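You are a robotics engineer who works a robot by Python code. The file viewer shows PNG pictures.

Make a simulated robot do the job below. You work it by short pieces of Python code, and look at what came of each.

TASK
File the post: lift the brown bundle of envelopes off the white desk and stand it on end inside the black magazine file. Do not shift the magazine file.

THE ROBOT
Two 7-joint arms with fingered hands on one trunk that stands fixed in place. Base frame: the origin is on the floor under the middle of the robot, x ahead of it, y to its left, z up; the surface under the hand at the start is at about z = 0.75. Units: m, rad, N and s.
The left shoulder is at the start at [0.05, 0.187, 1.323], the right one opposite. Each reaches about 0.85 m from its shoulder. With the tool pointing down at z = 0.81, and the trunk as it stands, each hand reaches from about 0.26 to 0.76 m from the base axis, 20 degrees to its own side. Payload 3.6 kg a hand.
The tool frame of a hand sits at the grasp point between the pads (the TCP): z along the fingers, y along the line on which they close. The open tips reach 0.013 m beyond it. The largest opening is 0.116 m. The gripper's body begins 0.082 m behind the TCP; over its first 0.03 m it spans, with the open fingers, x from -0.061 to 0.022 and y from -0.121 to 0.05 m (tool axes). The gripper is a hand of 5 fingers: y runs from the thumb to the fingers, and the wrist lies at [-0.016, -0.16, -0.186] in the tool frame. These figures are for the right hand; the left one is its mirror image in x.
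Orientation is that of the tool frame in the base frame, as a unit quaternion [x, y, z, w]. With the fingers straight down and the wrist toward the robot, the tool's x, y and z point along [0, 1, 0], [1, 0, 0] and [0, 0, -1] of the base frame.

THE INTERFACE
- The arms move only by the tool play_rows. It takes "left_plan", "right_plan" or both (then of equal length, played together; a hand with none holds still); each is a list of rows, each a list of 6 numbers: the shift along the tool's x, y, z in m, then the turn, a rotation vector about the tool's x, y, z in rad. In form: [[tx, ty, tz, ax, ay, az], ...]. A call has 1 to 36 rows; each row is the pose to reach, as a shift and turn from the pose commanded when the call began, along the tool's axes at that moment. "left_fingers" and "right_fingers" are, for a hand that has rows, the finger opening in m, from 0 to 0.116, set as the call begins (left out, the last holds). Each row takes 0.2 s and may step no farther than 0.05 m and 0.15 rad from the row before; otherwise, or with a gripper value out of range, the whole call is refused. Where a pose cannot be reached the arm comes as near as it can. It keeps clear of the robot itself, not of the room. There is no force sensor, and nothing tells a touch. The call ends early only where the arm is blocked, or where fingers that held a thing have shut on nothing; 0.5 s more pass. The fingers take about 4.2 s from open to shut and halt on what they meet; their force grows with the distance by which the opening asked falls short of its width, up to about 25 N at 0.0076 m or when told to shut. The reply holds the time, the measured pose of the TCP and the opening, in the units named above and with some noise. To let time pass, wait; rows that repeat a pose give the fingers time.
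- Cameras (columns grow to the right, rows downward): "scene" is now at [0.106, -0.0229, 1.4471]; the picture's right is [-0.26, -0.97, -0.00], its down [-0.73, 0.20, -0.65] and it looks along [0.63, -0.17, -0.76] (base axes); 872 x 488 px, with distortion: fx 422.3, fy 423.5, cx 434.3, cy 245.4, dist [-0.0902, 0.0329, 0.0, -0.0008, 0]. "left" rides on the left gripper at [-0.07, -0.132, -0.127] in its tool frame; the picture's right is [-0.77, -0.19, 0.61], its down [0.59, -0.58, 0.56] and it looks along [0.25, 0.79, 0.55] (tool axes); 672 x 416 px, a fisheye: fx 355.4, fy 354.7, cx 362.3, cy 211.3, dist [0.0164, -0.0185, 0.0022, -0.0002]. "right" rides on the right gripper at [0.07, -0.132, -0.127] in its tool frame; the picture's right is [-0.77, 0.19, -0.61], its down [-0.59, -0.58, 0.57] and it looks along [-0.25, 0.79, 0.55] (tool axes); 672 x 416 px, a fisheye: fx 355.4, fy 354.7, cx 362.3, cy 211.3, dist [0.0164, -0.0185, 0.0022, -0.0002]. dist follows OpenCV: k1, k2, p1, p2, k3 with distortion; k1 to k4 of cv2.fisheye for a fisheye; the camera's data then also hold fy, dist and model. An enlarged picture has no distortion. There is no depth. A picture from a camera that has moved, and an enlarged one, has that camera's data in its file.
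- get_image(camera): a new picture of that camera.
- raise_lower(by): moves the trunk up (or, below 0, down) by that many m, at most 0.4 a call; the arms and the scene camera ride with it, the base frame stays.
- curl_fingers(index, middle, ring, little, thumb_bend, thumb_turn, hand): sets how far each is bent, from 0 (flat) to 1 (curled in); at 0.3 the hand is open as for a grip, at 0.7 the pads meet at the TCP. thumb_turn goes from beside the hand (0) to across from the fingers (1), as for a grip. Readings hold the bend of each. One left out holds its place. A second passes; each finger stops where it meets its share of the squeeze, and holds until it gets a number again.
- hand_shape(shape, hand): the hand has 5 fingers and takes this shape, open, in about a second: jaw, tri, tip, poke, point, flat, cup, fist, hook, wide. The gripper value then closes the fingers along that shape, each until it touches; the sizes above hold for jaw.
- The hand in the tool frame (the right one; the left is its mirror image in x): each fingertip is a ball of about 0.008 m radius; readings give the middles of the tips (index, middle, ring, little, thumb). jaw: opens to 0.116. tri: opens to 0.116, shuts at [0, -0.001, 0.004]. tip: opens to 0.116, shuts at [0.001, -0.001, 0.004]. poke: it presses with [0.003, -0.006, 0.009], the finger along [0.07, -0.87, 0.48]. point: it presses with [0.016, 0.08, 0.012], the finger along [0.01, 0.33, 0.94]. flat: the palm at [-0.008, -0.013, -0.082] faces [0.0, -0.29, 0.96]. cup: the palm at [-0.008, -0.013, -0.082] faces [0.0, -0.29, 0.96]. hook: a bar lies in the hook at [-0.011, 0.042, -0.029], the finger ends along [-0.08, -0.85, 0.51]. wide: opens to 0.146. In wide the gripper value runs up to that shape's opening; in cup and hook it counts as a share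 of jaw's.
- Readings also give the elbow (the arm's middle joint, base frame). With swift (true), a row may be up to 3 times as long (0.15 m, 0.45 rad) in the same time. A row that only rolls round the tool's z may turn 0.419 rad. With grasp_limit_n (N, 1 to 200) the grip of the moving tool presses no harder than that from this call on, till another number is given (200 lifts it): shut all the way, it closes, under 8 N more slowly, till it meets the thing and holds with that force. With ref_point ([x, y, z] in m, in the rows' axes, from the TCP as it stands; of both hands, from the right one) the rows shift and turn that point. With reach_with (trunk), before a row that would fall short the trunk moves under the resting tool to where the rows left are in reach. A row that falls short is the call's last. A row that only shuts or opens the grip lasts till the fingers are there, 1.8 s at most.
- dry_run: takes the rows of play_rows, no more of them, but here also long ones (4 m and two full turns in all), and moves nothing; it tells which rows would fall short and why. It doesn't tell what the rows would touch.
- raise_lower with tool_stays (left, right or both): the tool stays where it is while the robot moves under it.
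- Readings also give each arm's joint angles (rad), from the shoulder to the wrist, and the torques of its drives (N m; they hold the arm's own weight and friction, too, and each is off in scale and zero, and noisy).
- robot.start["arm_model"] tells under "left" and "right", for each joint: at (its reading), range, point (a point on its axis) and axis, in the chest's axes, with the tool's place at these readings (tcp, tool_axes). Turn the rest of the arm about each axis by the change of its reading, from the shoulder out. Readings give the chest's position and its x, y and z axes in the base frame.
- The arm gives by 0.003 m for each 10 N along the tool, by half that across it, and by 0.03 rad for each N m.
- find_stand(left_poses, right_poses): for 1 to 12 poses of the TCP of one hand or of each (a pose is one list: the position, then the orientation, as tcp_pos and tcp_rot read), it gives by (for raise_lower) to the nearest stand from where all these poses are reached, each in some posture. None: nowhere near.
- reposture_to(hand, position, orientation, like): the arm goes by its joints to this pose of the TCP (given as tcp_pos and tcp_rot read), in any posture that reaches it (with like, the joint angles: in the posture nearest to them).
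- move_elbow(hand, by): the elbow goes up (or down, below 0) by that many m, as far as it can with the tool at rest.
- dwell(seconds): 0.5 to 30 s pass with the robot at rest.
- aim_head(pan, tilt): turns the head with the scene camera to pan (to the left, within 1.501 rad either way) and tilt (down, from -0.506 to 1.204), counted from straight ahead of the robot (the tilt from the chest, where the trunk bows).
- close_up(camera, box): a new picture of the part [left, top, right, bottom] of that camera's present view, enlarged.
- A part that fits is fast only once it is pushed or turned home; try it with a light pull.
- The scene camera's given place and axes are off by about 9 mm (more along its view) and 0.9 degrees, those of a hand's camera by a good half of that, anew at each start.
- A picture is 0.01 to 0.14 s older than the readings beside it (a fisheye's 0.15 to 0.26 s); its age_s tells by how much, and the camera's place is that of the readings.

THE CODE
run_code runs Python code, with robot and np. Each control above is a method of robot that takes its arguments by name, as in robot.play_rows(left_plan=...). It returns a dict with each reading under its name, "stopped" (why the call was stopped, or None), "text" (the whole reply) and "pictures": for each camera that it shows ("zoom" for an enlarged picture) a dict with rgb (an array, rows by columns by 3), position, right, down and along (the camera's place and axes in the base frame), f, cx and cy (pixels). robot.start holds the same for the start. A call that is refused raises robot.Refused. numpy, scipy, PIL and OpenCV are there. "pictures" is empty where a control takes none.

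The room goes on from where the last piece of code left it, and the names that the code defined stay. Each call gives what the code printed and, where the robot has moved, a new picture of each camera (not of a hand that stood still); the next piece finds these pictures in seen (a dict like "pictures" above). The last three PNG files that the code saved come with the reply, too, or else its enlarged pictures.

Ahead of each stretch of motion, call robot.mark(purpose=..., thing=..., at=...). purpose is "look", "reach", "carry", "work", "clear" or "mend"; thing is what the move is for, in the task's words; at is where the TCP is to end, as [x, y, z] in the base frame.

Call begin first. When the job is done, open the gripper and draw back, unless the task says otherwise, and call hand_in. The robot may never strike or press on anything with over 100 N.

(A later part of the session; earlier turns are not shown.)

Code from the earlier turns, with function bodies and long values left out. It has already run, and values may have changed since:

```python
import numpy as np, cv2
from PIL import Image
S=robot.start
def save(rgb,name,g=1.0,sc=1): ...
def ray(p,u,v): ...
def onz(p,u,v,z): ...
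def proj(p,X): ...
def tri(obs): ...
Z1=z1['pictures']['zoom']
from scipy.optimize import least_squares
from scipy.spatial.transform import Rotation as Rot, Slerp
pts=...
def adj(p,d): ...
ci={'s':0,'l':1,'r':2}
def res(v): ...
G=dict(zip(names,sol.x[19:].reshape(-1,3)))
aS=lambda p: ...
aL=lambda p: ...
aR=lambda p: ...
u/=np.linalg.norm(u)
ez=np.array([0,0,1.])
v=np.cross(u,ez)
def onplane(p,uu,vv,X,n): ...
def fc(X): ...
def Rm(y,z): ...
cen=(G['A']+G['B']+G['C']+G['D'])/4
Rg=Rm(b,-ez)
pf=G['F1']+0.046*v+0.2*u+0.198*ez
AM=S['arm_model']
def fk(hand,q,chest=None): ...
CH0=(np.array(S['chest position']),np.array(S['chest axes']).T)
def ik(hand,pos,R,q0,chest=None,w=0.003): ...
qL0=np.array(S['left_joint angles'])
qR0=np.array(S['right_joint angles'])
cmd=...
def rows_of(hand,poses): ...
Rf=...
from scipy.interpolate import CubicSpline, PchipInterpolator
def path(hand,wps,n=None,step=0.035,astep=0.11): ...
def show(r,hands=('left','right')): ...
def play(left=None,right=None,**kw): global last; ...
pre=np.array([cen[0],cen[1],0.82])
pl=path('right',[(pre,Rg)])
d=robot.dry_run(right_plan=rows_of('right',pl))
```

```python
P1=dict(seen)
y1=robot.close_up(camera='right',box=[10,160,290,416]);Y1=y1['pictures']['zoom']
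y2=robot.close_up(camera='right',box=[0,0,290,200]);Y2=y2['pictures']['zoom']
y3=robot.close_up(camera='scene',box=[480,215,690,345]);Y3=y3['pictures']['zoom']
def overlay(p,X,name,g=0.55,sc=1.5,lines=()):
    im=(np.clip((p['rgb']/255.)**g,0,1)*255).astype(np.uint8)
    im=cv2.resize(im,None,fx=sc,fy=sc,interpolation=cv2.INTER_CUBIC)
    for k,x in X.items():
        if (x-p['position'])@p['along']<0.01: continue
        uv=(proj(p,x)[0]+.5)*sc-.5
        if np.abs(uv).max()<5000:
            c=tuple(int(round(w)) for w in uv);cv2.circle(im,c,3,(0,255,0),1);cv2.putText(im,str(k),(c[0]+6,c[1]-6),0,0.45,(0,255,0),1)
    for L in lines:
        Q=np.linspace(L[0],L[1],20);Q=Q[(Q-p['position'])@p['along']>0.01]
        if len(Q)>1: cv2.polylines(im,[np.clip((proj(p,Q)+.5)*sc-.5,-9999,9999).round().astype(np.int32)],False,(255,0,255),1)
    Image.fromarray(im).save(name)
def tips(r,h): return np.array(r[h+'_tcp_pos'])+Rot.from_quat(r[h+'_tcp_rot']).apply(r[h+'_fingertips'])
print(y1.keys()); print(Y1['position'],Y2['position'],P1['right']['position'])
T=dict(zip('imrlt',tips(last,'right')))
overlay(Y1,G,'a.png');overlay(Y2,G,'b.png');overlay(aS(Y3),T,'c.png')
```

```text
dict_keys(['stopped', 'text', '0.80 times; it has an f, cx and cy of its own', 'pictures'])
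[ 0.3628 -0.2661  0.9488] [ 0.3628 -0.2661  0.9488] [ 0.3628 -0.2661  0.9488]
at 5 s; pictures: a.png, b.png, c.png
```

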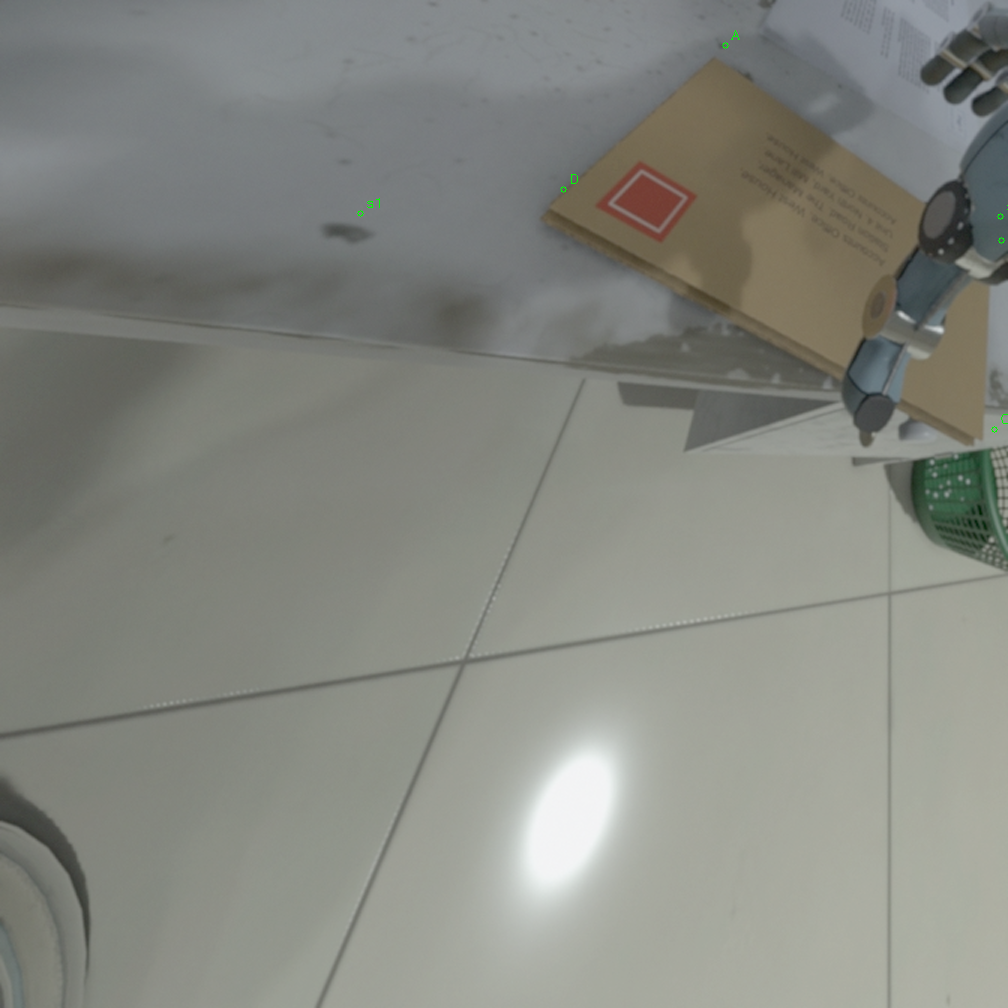

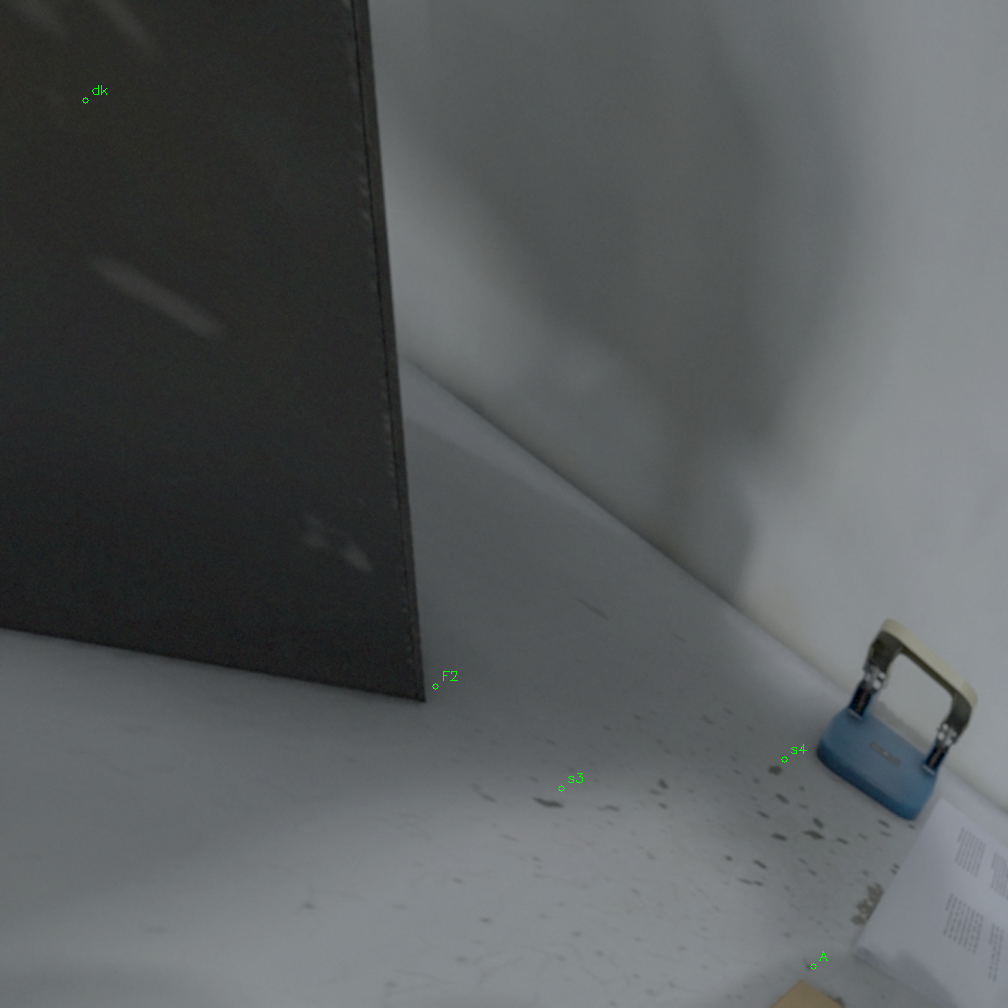

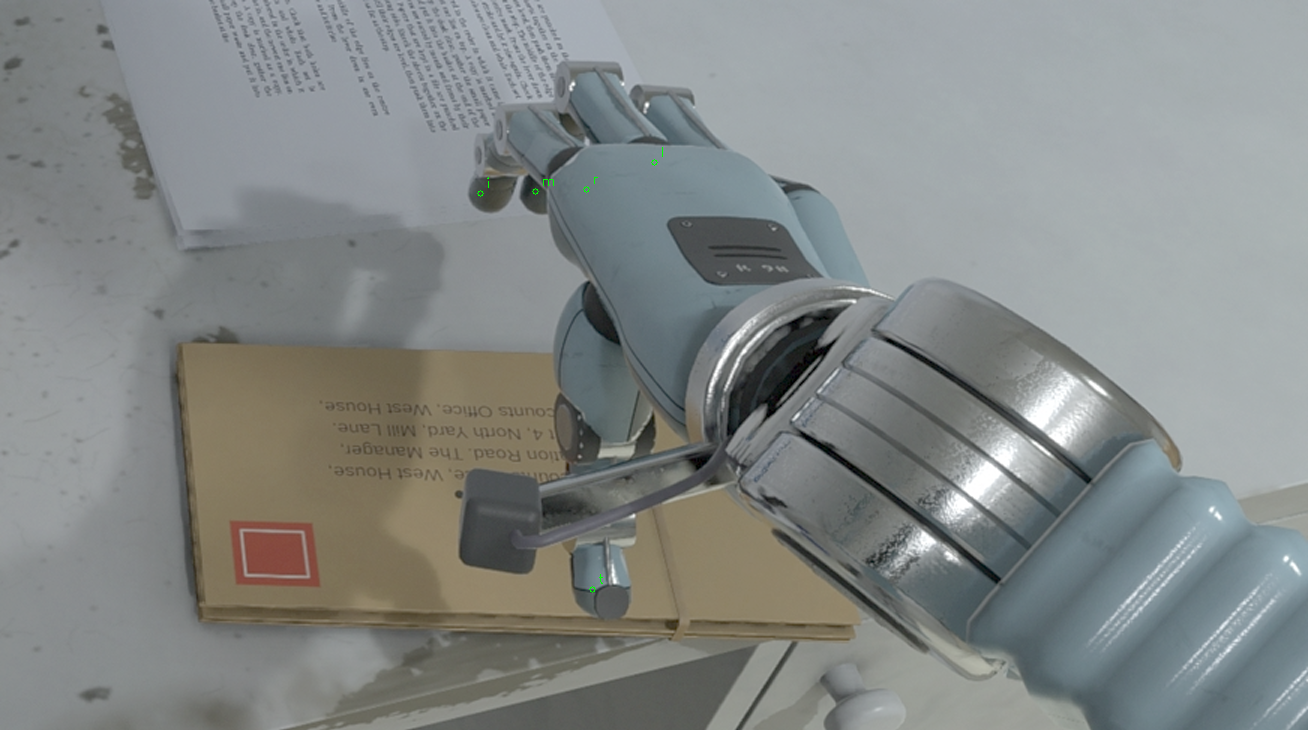

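```python
y4=robot.close_up(camera='right',box=[350,140,470,240]);Y4=y4['pictures']['zoom']
y5=robot.close_up(camera='left',box=[270,150,390,250]);Y5=y5['pictures']['zoom']
y6=robot.close_up(camera='right',box=[240,330,440,416]);Y6=y6['pictures']['zoom']
TL=dict(zip('imrlt',tips(last,'left')))
overlay(Y4,T,'a.png');overlay(Y5,TL,'b.png');overlay(Y6,{**T,**G},'c.png')
print(Y4['f'],Y5['f'],Y6['f'],[ (T[k]-Y4['position'])@Y4['along'] for k in T])
```

```text
1913.7 1938.3 1025.3 [np.float64(0.25113559487074544), np.float64(0.25671165423830156), np.float64(0.2586493368433758), np.float64(0.24686419566833465), np.float64(0.12706617802768944)]
at 5 s; pictures: a.png, b.png, c.png
```

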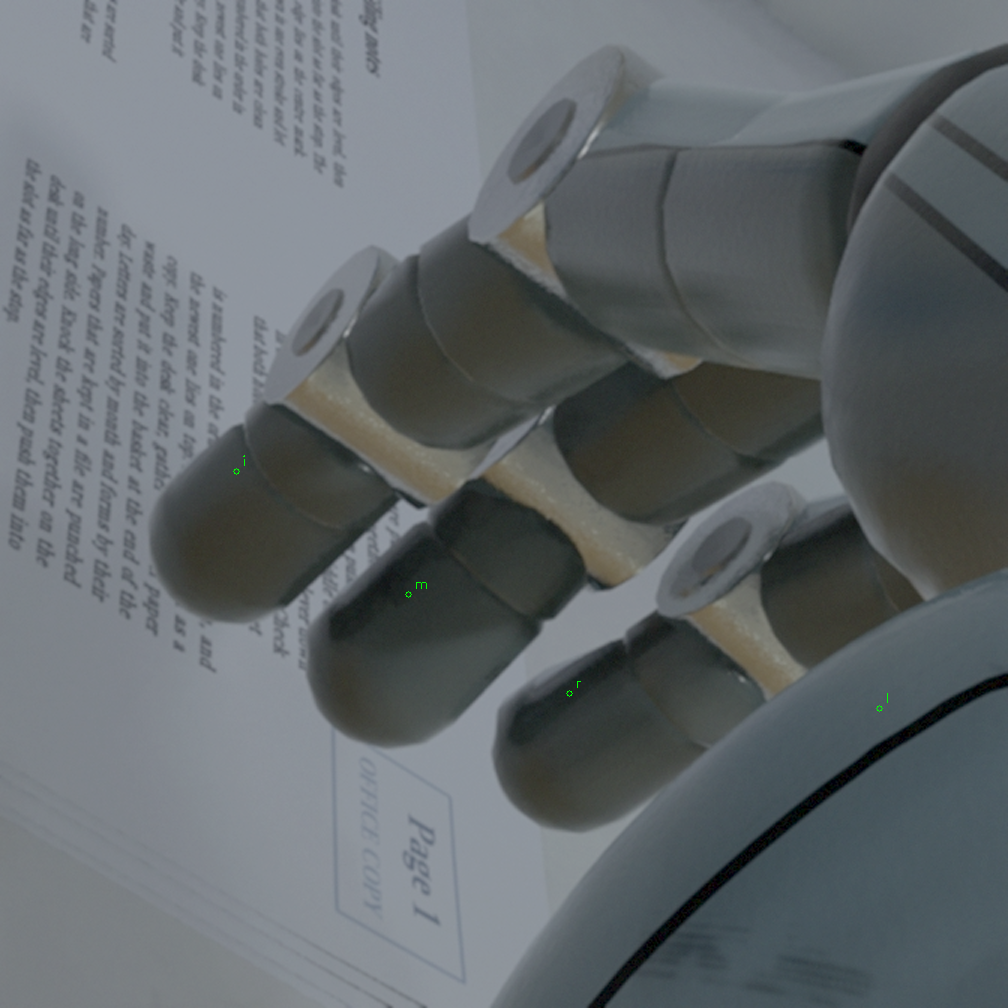

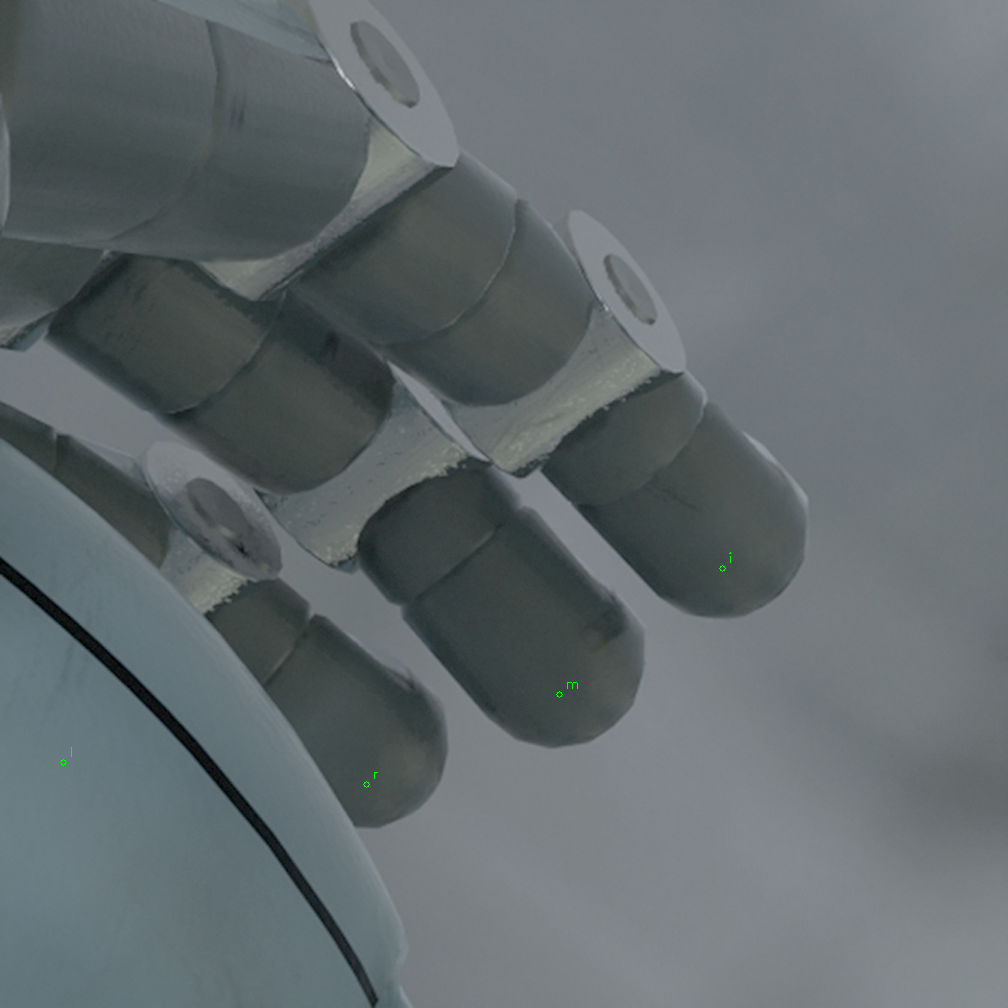

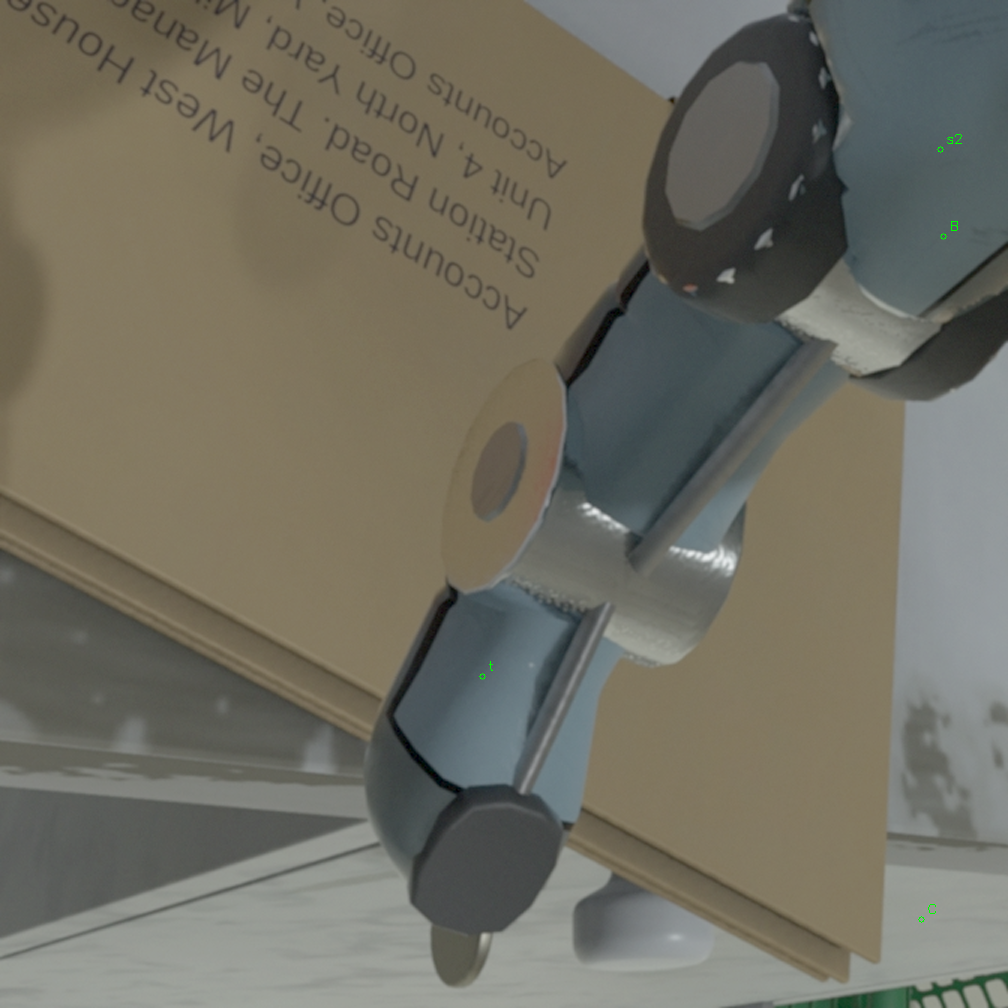

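```python
def s15(u_,v_): return ((u_+.5)/1.5-.5,(v_+.5)/1.5-.5)
pts['A']+=[('r',Y1,*s15(715,57)),('r',Y2,*s15(803,981))]
pts['D']+=[('r',Y1,*s15(549,208))]
pts['C']+=[('r',Y6,*s15(880,962))]
pts['s1']+=[('r',Y1,*s15(347,233))]
pts['F2']+=[('r',Y2,*s15(426,702))]
pts['s3']+=[('r',Y2,*s15(548,803))]
pts['s4']+=[('r',Y2,*s15(776,770))]
known=[('r',Y4,*s15(238,535),T['i'],6),('r',Y4,*s15(394,660),T['m'],6),('r',Y4,*s15(579,746),T['r'],6),
('l',Y5,*s15(721,531),TL['i'],6),('l',Y5,*s15(559,661),TL['m'],6),('l',Y5,*s15(364,744),TL['r'],6),
('s',Y3,*s15(489,191),T['i'],2),('s',Y3,*s15(540,192),T['m'],3)]
def adj2(p,d,e=np.zeros(6)):
    q=dict(p);M=np.stack([p['right'],p['down'],p['along']],1)
    M2=Rot.from_rotvec(e[3:]).as_matrix()@M@Rot.from_rotvec(d[3:]).as_matrix()
    q['position']=np.array(p['position'])+M@d[:3]+e[:3]
    q['right'],q['down'],q['along']=M2.T
    return q
def BA(size=False):
    names=list(pts);X0=np.array([G[k] if k in G else tri([x[1:] for x in pts[k]])[0] for k in names])
    keys=sorted({tuple(np.round(o[1]['position'],2)) for k in pts for o in pts[k] if o[0]!='s'});nk=len(keys)
    def res(v):
        D=v[:18].reshape(3,6);zd=v[18];E=v[19:19+6*nk].reshape(-1,6);X=v[19+6*nk:].reshape(-1,3);r=[]
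        for k,x in zip(names,X):
            for cam,p,u_,w in pts[k]:
                e=np.zeros(6) if cam=='s' else E[keys.index(tuple(np.round(p['position'],2)))]
                r+=list((proj(adj2(p,D[ci[cam]],e),x)[0]-[u_,w])/1.2)
            if k[0] in 'Fsd': r.append((x[2]-zd)/0.0005)
        for cam,p,u_,w,x,sg in known: r+=list((proj(adj2(p,D[ci[cam]]),x)[0]-[u_,w])/sg)
        for i,s in enumerate([1,.55,.55]):
            r+=list(D[i,:3]/(np.array([.005,.005,.008])*s));r+=list(D[i,3:]/(0.01*s))
        r+=list((E/[.0005,.0005,.0005,.0015,.0015,.0015]).ravel())
        g=dict(zip(names,X))
        r+=list((g['T1']-g['F1'])[:2]/0.001)+list((g['T2']-g['F2'])[:2]/0.001)+[(g['T1']-g['T2'])[2]/.001]
        r+=[(g[a_][2]-g['A'][2])/.0005 for a_ in 'BCD']
        r.append((zd-0.75)/0.01)
        return np.array(r)
    sol=least_squares(res,np.r_[np.zeros(18),0.75,np.zeros(6*nk),X0.ravel()],loss='soft_l1',f_scale=2)
    cov=np.linalg.inv(sol.jac.T@sol.jac)
    print('cost',sol.cost,'zd',sol.x[18],np.sqrt(cov[18,18]))
    return sol.x[:18].reshape(3,6),sol.x[18],dict(zip(names,sol.x[19+6*nk:].reshape(-1,3)))
Dc,zd,G=BA();print(Dc)
for k in G: print(k,G[k])
print([round(np.linalg.norm(G[a_]-G[b_]),4) for a_,b_ in ['AB','BC','CD','DA',('F1','F2'),('F1','F3')]])
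aS=lambda p:adj2(p,Dc[0]); aL=lambda p:adj2(p,Dc[1]); aR=lambda p:adj2(p,Dc[2])
cen=(G['A']+G['B']+G['C']+G['D'])/4;print(cen)
print('edge',[onz(aS(Z1),*uv,zd) for uv in [(0,478),(300,406),(700,316),(870,270)]],[onz(aR(Y6),*s15(*uv),zd) for uv in [(0,738),(360,773),(950,836)]])
```

```text
cost 23.978157053385768 zd 0.7440272631672105 0.0017898741088956957
[[-0.0041  0.0075 -0.0054  0.0022 -0.0053 -0.0124]
 [ 0.0008  0.0026  0.0011 -0.0017 -0.0031  0.0031]
 [-0.     -0.0038  0.0031  0.0063  0.0028 -0.0048]]
A [ 0.5588 -0.2811  0.7564]
B [ 0.4966 -0.4942  0.7565]
C [ 0.3901 -0.4627  0.7566]
D [ 0.4526 -0.2499  0.7563]
F1 [ 0.5627 -0.0313  0.7441]
F2 [ 0.634  -0.0919  0.744 ]
F3 [0.722  0.1614 0.744 ]
T1 [ 0.5631 -0.032   1.0576]
T2 [ 0.6337 -0.0908  1.0572]
L1 [0.7269 0.1623 0.8503]
L2 [0.7926 0.1021 0.8549]
s1 [ 0.4352 -0.206   0.744 ]
s2 [ 0.5264 -0.5137  0.744 ]
s3 [ 0.6097 -0.1502  0.744 ]
s4 [ 0.7617 -0.2077  0.744 ]
dk [0.9999 0.2894 0.744 ]
[np.float64(0.2219), np.float64(0.111), np.float64(0.2218), np.float64(0.1108), np.float64(0.0936), np.float64(0.2501)]
[ 0.4745 -0.372   0.7564]
edge [array([ 0.4083, -0.1594,  0.744 ]), array([ 0.4081, -0.2926,  0.744 ]), array([ 0.405 , -0.4812,  0.744 ]), array([ 0.4072, -0.5681,  0.744 ])] [array([ 0.4077, -0.3382,  0.744 ]), array([ 0.4079, -0.3853,  0.744 ]), array([ 0.4076, -0.4944,  0.744 ])]
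at 5 s; pictures: none, as the robot has not moved
```

```python
a=(G['D']-G['C']+G['A']-G['B']);a[2]=0;a/=np.linalg.norm(a);b=np.cross(a,ez);Rg=Rm(b,-ez)
pg=np.array([cen[0],cen[1],0.7585])+0.003*a
robot.mark(purpose='reach',thing='brown bundle of envelopes',at=pg.tolist())
r=play(right=path('right',[(pg,Rg)],n=6),right_fingers=0.130)
y1=robot.close_up(camera='right',box=[200,150,460,416]);Y7=y1['pictures']['zoom']
y3=robot.close_up(camera='scene',box=[490,250,635,345]);Y8=y3['pictures']['zoom']
T2=dict(zip('imrlt',tips(last,'right')));print(T2)
overlay(aR(Y7),{**T2,**G},'a.png');overlay(aS(Y8),{**T2,**G},'b.png')
```

```text
t 6.3 stopped None chest [0.0094, 0.0002, 1.304]
right pos [ 0.4752 -0.3676  0.7601] err [-0.0002  0.0015  0.0016] rot err [ 0.002   0.004  -0.0035] w 0.1291
  q [0.002, 0.665, -0.325, 1.492, -0.017, -0.618, 0.918] tau [7.71, 4.54, 4.93, 4.81, -0.67, 0.93, 0.09] elbow [0.0506, -0.377, 1.0499]
  tips [[0.009, 0.0725, 0.0005], [-0.01, 0.0732, 0.0017], [-0.0281, 0.0742, -0.0039], [-0.0449, 0.0719, -0.0248], [-0.0001, -0.0741, -0.0002]] [0.26, 0.27, 0.26, 0.24, 0.37, 0.97]
{'i': array([ 0.5473, -0.3796,  0.7593]), 'm': array([ 0.5425, -0.398 ,  0.7581]), 'r': array([ 0.5384, -0.4156,  0.7637]), 'l': array([ 0.5315, -0.4311,  0.7845]), 't': array([ 0.4041, -0.3466,  0.7606])}
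at 6 s; pictures: scene, right, a.png, b.png
```

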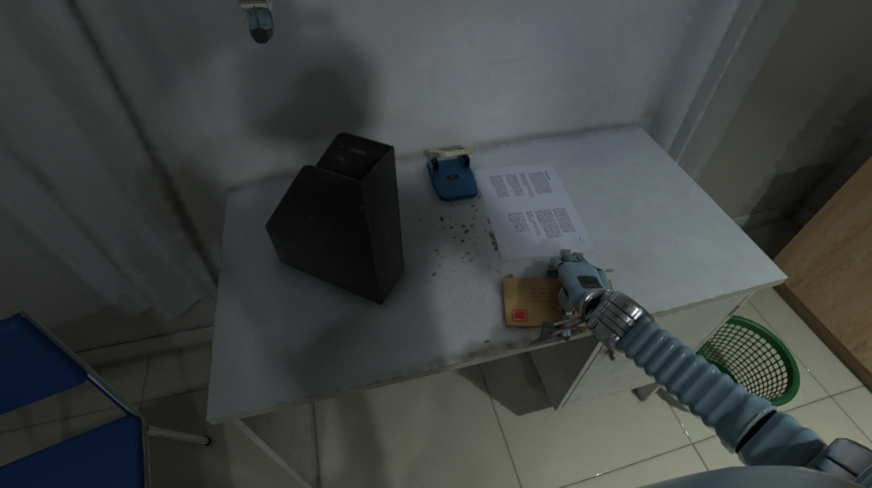

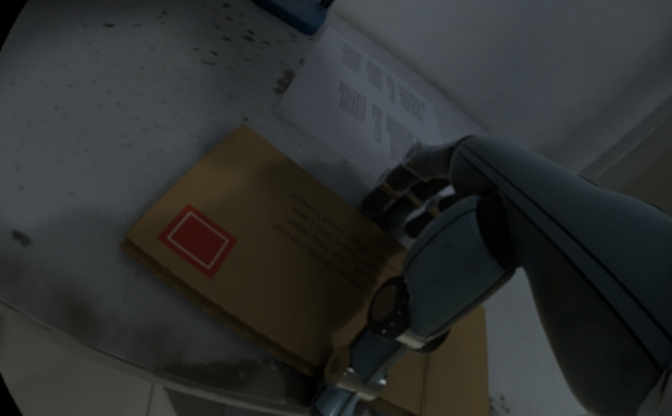

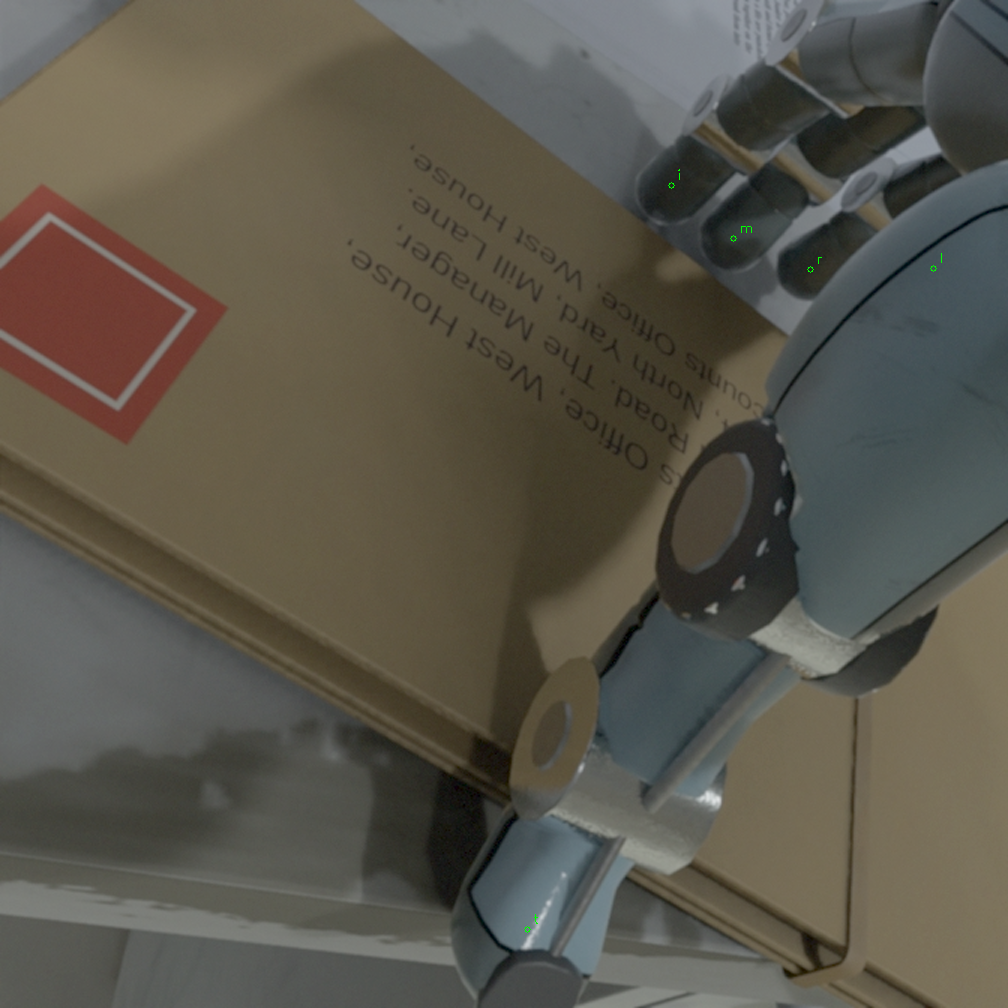

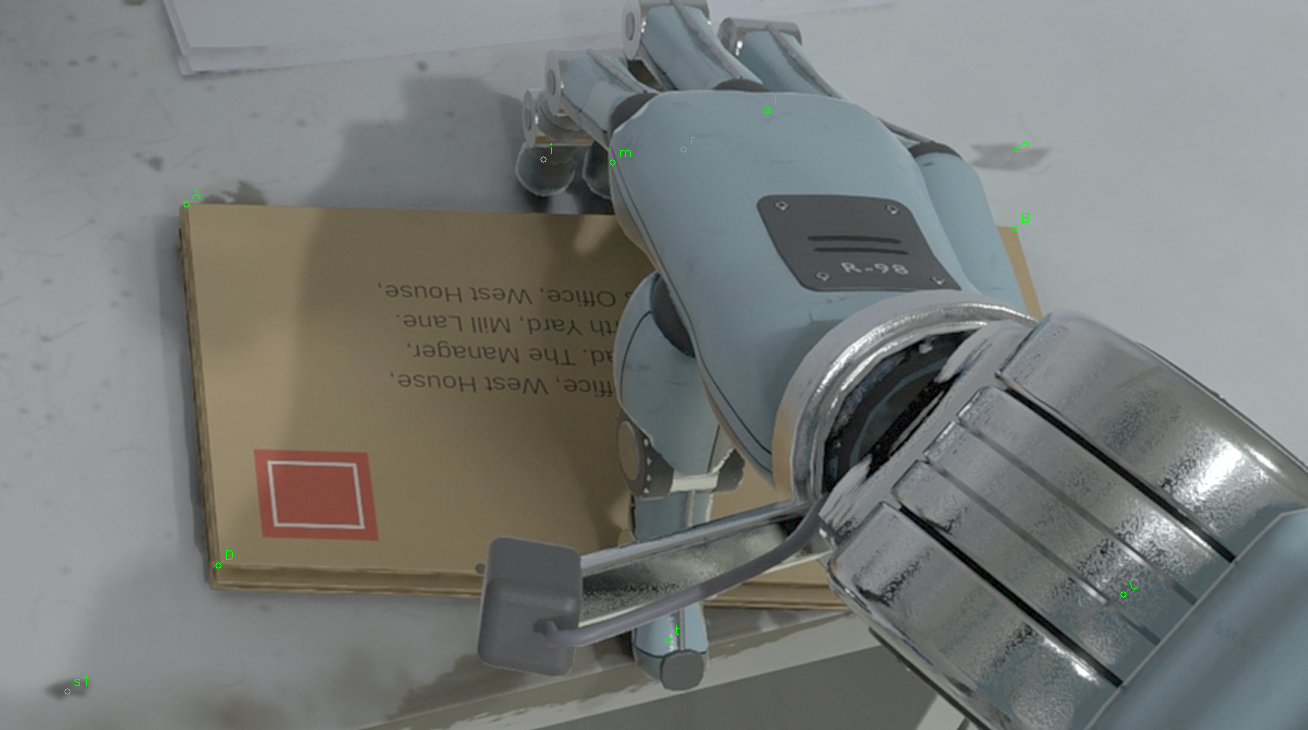

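```python
P2=dict(seen);r2=last
pR=np.array(last['right_tcp_pos']);RR_=Rot.from_quat(last['right_tcp_rot']);xx=RR_.apply([1,0,0])
for nm,uv,x in [('IP',(552,735),.011),('MCP',(713,513),.015),('nail',(530,990),0),('DIP',(704,103),.018),('PIP',(795,25),.018)]:
    X=onplane(aR(Y7),*s15(*uv),pR+x*xx,xx);print(nm,RR_.inv().apply(X-pR))
print('MCP tri',RR_.inv().apply(tri([(aR(Y7),*s15(713,513)),(aS(Y8),*s15(628,451))])[0]-pR))
print('nail tri',RR_.inv().apply(tri([(aR(Y7),*s15(530,997)),(aS(Y8),*s15(682,671))])[0]-pR))
y1=robot.close_up(camera='right',box=[90,100,300,300]);Y9=y1['pictures']['zoom']
y1=robot.close_up(camera='right',box=[260,340,420,416]);Y10=y1['pictures']['zoom']
overlay(aR(Y9),G,'a.png');overlay(aR(Y10),{**T2,**G},'b.png')
```

```text
IP [ 0.011  -0.0608 -0.0147]
MCP [ 0.015  -0.0471 -0.045 ]
nail [ 0.     -0.0811 -0.0043]
DIP [ 0.018   0.0698 -0.0216]
PIP [ 0.018   0.065  -0.0489]
MCP tri [ 0.0179 -0.0523 -0.0497]
nail tri [-0.0035 -0.0799  0.0026]
at 6 s; pictures: a.png, b.png
```

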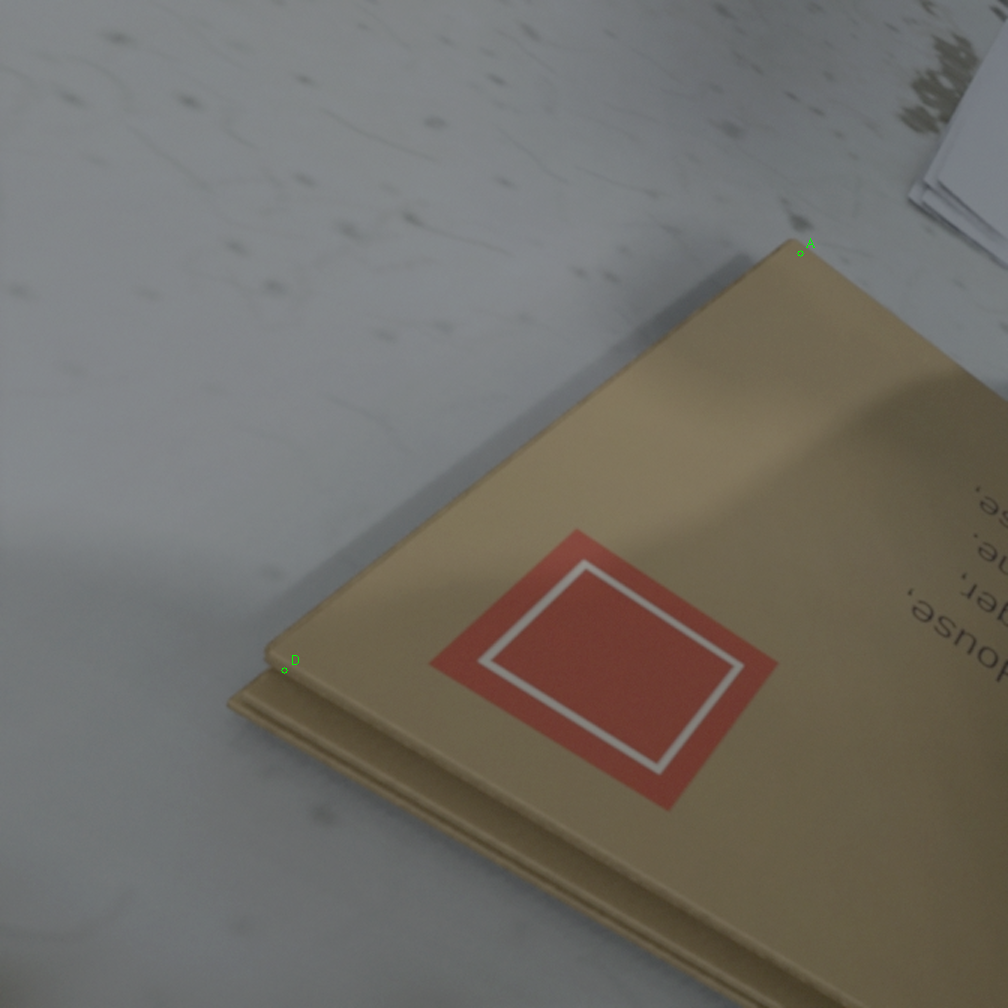

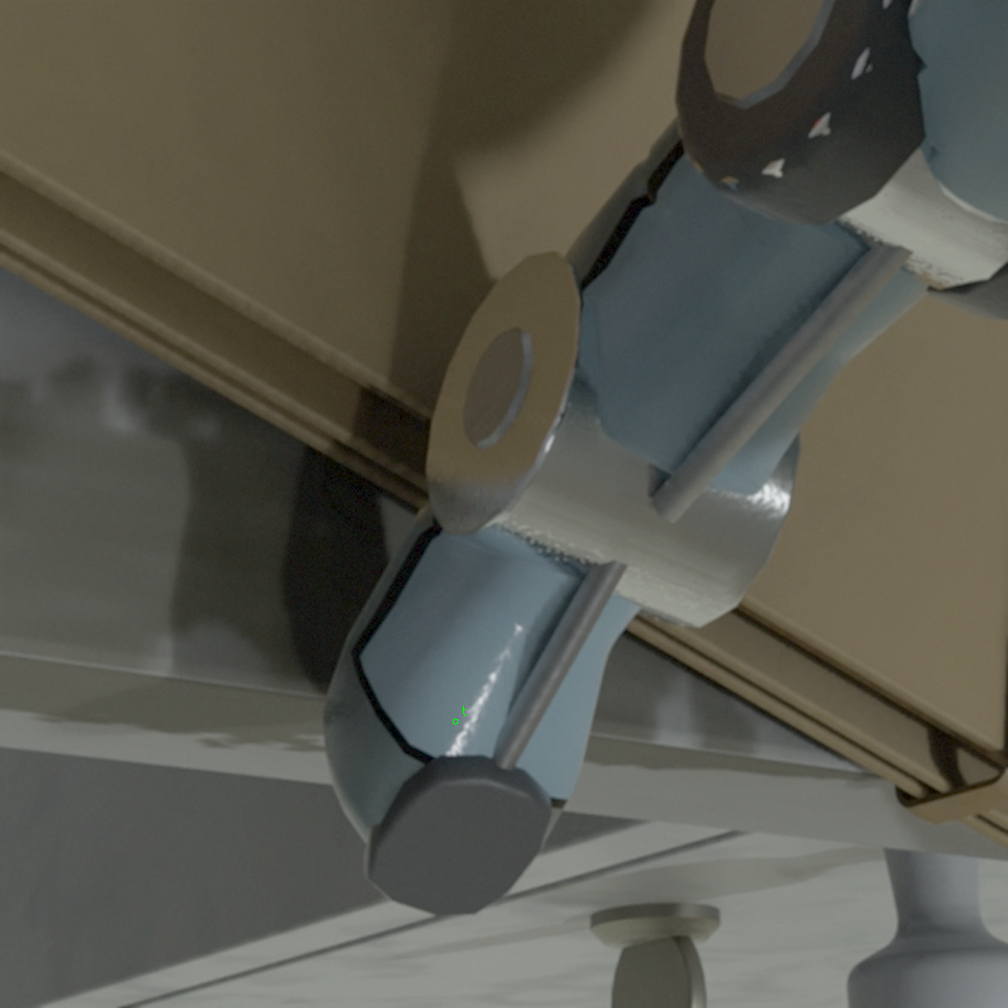

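```python
pts['A']+=[('r',Y9,*s15(791,239))]
pts['D']+=[('r',Y9,*s15(267,652))]
pts['s1']+=[('r',P2['right'],21,237)]
Dc,zd,G=BA();print(Dc)
for k in G: print(k,G[k])
print([round(np.linalg.norm(G[a_]-G[b_]),4) for a_,b_ in ['AB','BC','CD','DA',('F1','F2'),('F1','F3')]])
cen=(G['A']+G['B']+G['C']+G['D'])/4;print(cen)
print(onz(aR(Y9),*s15(228,707),zd), [(onz(aR(Y10),*s15(*uv),zd)-cen)@b for uv in [(0,265),(320,452),(760,717)]])
```

```text
cost 28.535190876401842 zd 0.7451431056096561 0.001679418121130513
[[-0.0037  0.0078 -0.0051  0.0031 -0.0063 -0.0121]
 [ 0.0009  0.0026  0.0012 -0.0015 -0.0037  0.0033]
 [ 0.0002 -0.0033  0.0033  0.0074  0.0022 -0.0039]]
A [ 0.559  -0.2803  0.7572]
B [ 0.4968 -0.4932  0.7572]
C [ 0.3905 -0.4616  0.7572]
D [ 0.4528 -0.2493  0.7571]
F1 [ 0.5627 -0.031   0.7453]
F2 [ 0.6339 -0.0915  0.7451]
F3 [0.7219 0.1616 0.7451]
T1 [ 0.5631 -0.0318  1.0579]
T2 [ 0.6336 -0.0906  1.0576]
L1 [0.7267 0.1624 0.8513]
L2 [0.792  0.1021 0.8564]
s1 [ 0.4354 -0.2055  0.7451]
s2 [ 0.5264 -0.5124  0.7451]
s3 [ 0.6097 -0.1497  0.7451]
s4 [ 0.7615 -0.207   0.7451]
dk [0.9999 0.2899 0.7451]
[np.float64(0.2218), np.float64(0.1109), np.float64(0.2213), np.float64(0.1107), np.float64(0.0934), np.float64(0.2499)]
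[ 0.4748 -0.3711  0.7572]
[ 0.4533 -0.2466  0.7451] [np.float64(-0.05563436314505795), np.float64(-0.055731803120470894), np.float64(-0.0564502035611326)]
at 6 s; pictures: none, as the robot has not moved
```

```python
pg=pg+np.array([0,0,-0.0012])
robot.mark(purpose='reach',thing='brown bundle of envelopes',at=pg.tolist())
r=play(right=[(pg,Rg)]*4,right_fingers=0.0,grasp_limit_n=15)
y1=robot.close_up(camera='right',box=[200,150,460,416]);Y7=y1['pictures']['zoom']
y3=robot.close_up(camera='scene',box=[490,250,635,345]);Y8=y3['pictures']['zoom']
T2=dict(zip('imrlt',tips(last,'right')));print(T2)
overlay(aR(Y7),{**T2,**G},'a.png');overlay(aS(Y8),{**T2,**G},'b.png')
```

```text
t 7.5 stopped None chest [0.0091, 0.0004, 1.3041]
right pos [ 0.4763 -0.3685  0.7617] err [0.0009 0.0006 0.0044] rot err [-0.0008 -0.0056  0.0037] w 0.1162
  q [0.0, 0.667, -0.323, 1.491, -0.023, -0.606, 0.918] tau [4.58, 3.58, 3.28, 3.66, -0.17, 0.34, 0.02] elbow [0.0485, -0.3768, 1.053]
  tips [[0.0085, 0.0613, 0.0044], [-0.0098, 0.0659, 0.0032], [-0.0278, 0.0605, -0.0016], [-0.0447, 0.0608, -0.0164], [0.0001, -0.0689, 0.0033]] [0.33, 0.3, 0.34, 0.36, 0.36, 0.97]
{'i': array([ 0.5376, -0.3773,  0.7577]), 'm': array([ 0.5369, -0.3962,  0.7589]), 'r': array([ 0.5267, -0.412 ,  0.7636]), 'l': array([ 0.5222, -0.4283,  0.7784]), 't': array([ 0.4101, -0.3493,  0.758 ])}
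at 7 s; pictures: scene, right, a.png, b.png
```

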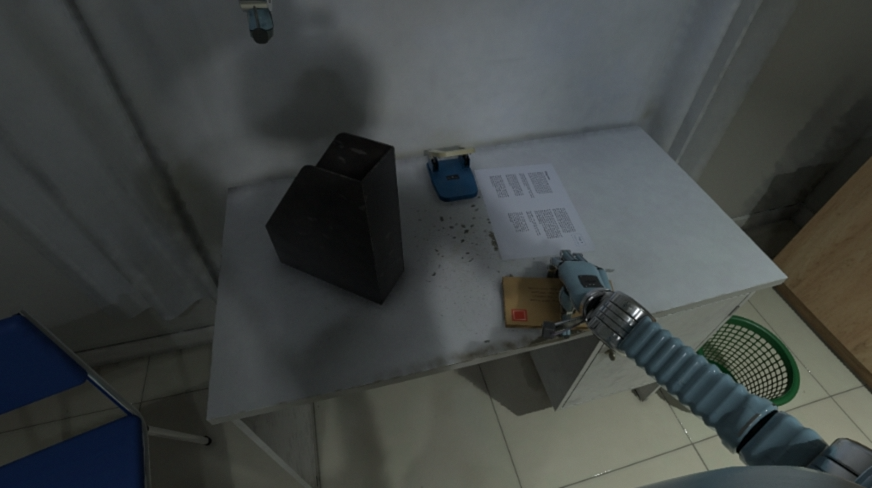

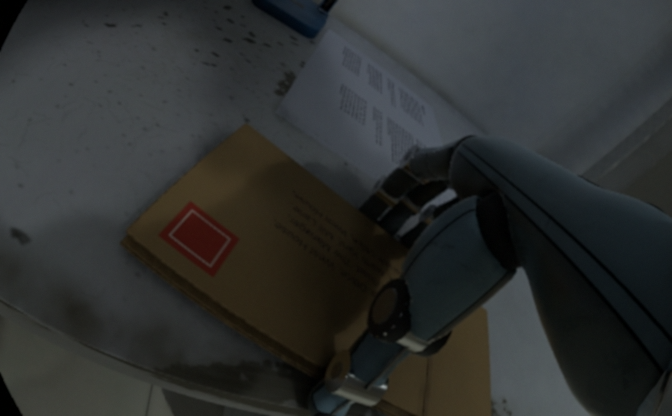

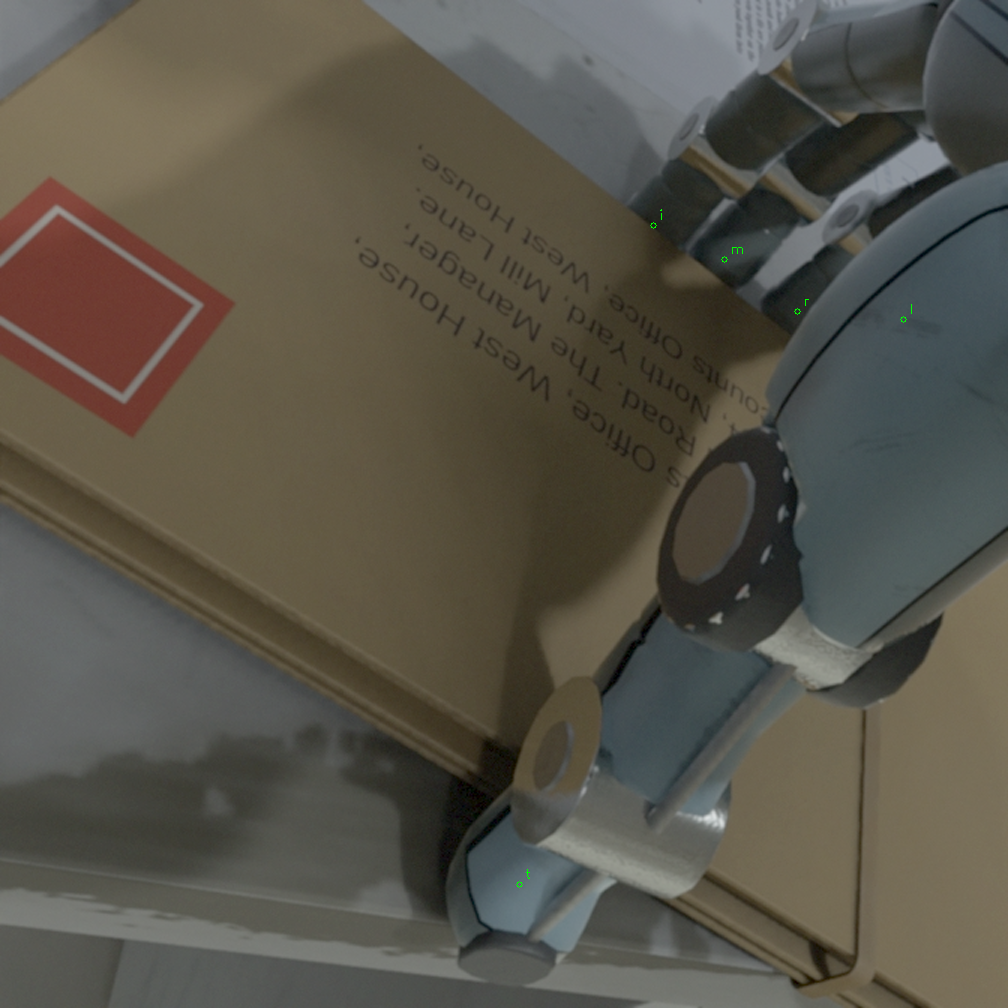

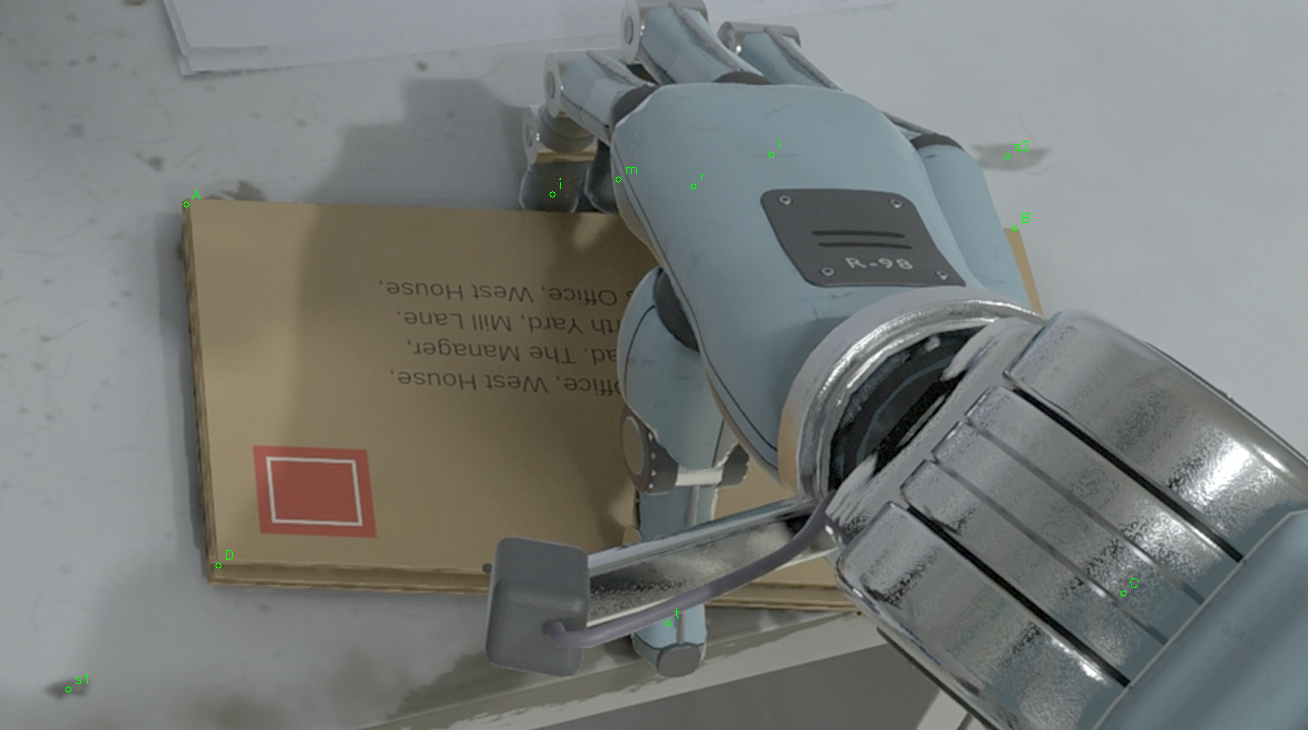

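```python
robot.mark(purpose='carry',thing='brown bundle of envelopes',at=(pg+0.05*ez).tolist())
r=play(right=[(pg+h*ez,Rg) for h in (0.002,0.004,0.006,0.010,0.018,0.032,0.05)])
y1=robot.close_up(camera='right',box=[200,150,460,416]);Y7=y1['pictures']['zoom']
y3=robot.close_up(camera='scene',box=[490,220,665,345]);Y8=y3['pictures']['zoom']
T2=dict(zip('imrlt',tips(last,'right')));print(T2)
overlay(aR(Y7),{**T2},'a.png');overlay(aS(Y8),{**T2,**G},'b.png')
```

```text
t 9.4 stopped None chest [0.0095, 0.0001, 1.304]
right pos [ 0.4741 -0.3686  0.8078] err [-0.0013  0.0005  0.0005] rot err [0.0044 0.0008 0.0009] w 0.1102
  q [-0.024, 0.75, -0.298, 1.669, 0.073, -0.742, 0.895] tau [7.94, 5.65, 5.33, 5.82, -0.73, 0.96, 0.06] elbow [0.0435, -0.3974, 1.0706]
  tips [[0.0091, 0.0601, 0.0043], [-0.0085, 0.0623, 0.0053], [-0.0278, 0.0603, -0.0008], [-0.0441, 0.0594, -0.0165], [0.0002, -0.0664, 0.0043]] [0.34, 0.33, 0.34, 0.37, 0.25, 0.98]
{'i': array([ 0.5343, -0.3767,  0.8034]), 'm': array([ 0.5315, -0.3942,  0.8023]), 'r': array([ 0.5242, -0.4122,  0.8084]), 'l': array([ 0.5188, -0.4276,  0.824 ]), 't': array([ 0.4104, -0.3498,  0.8036])}
at 9 s; pictures: scene, right, a.png, b.png
```

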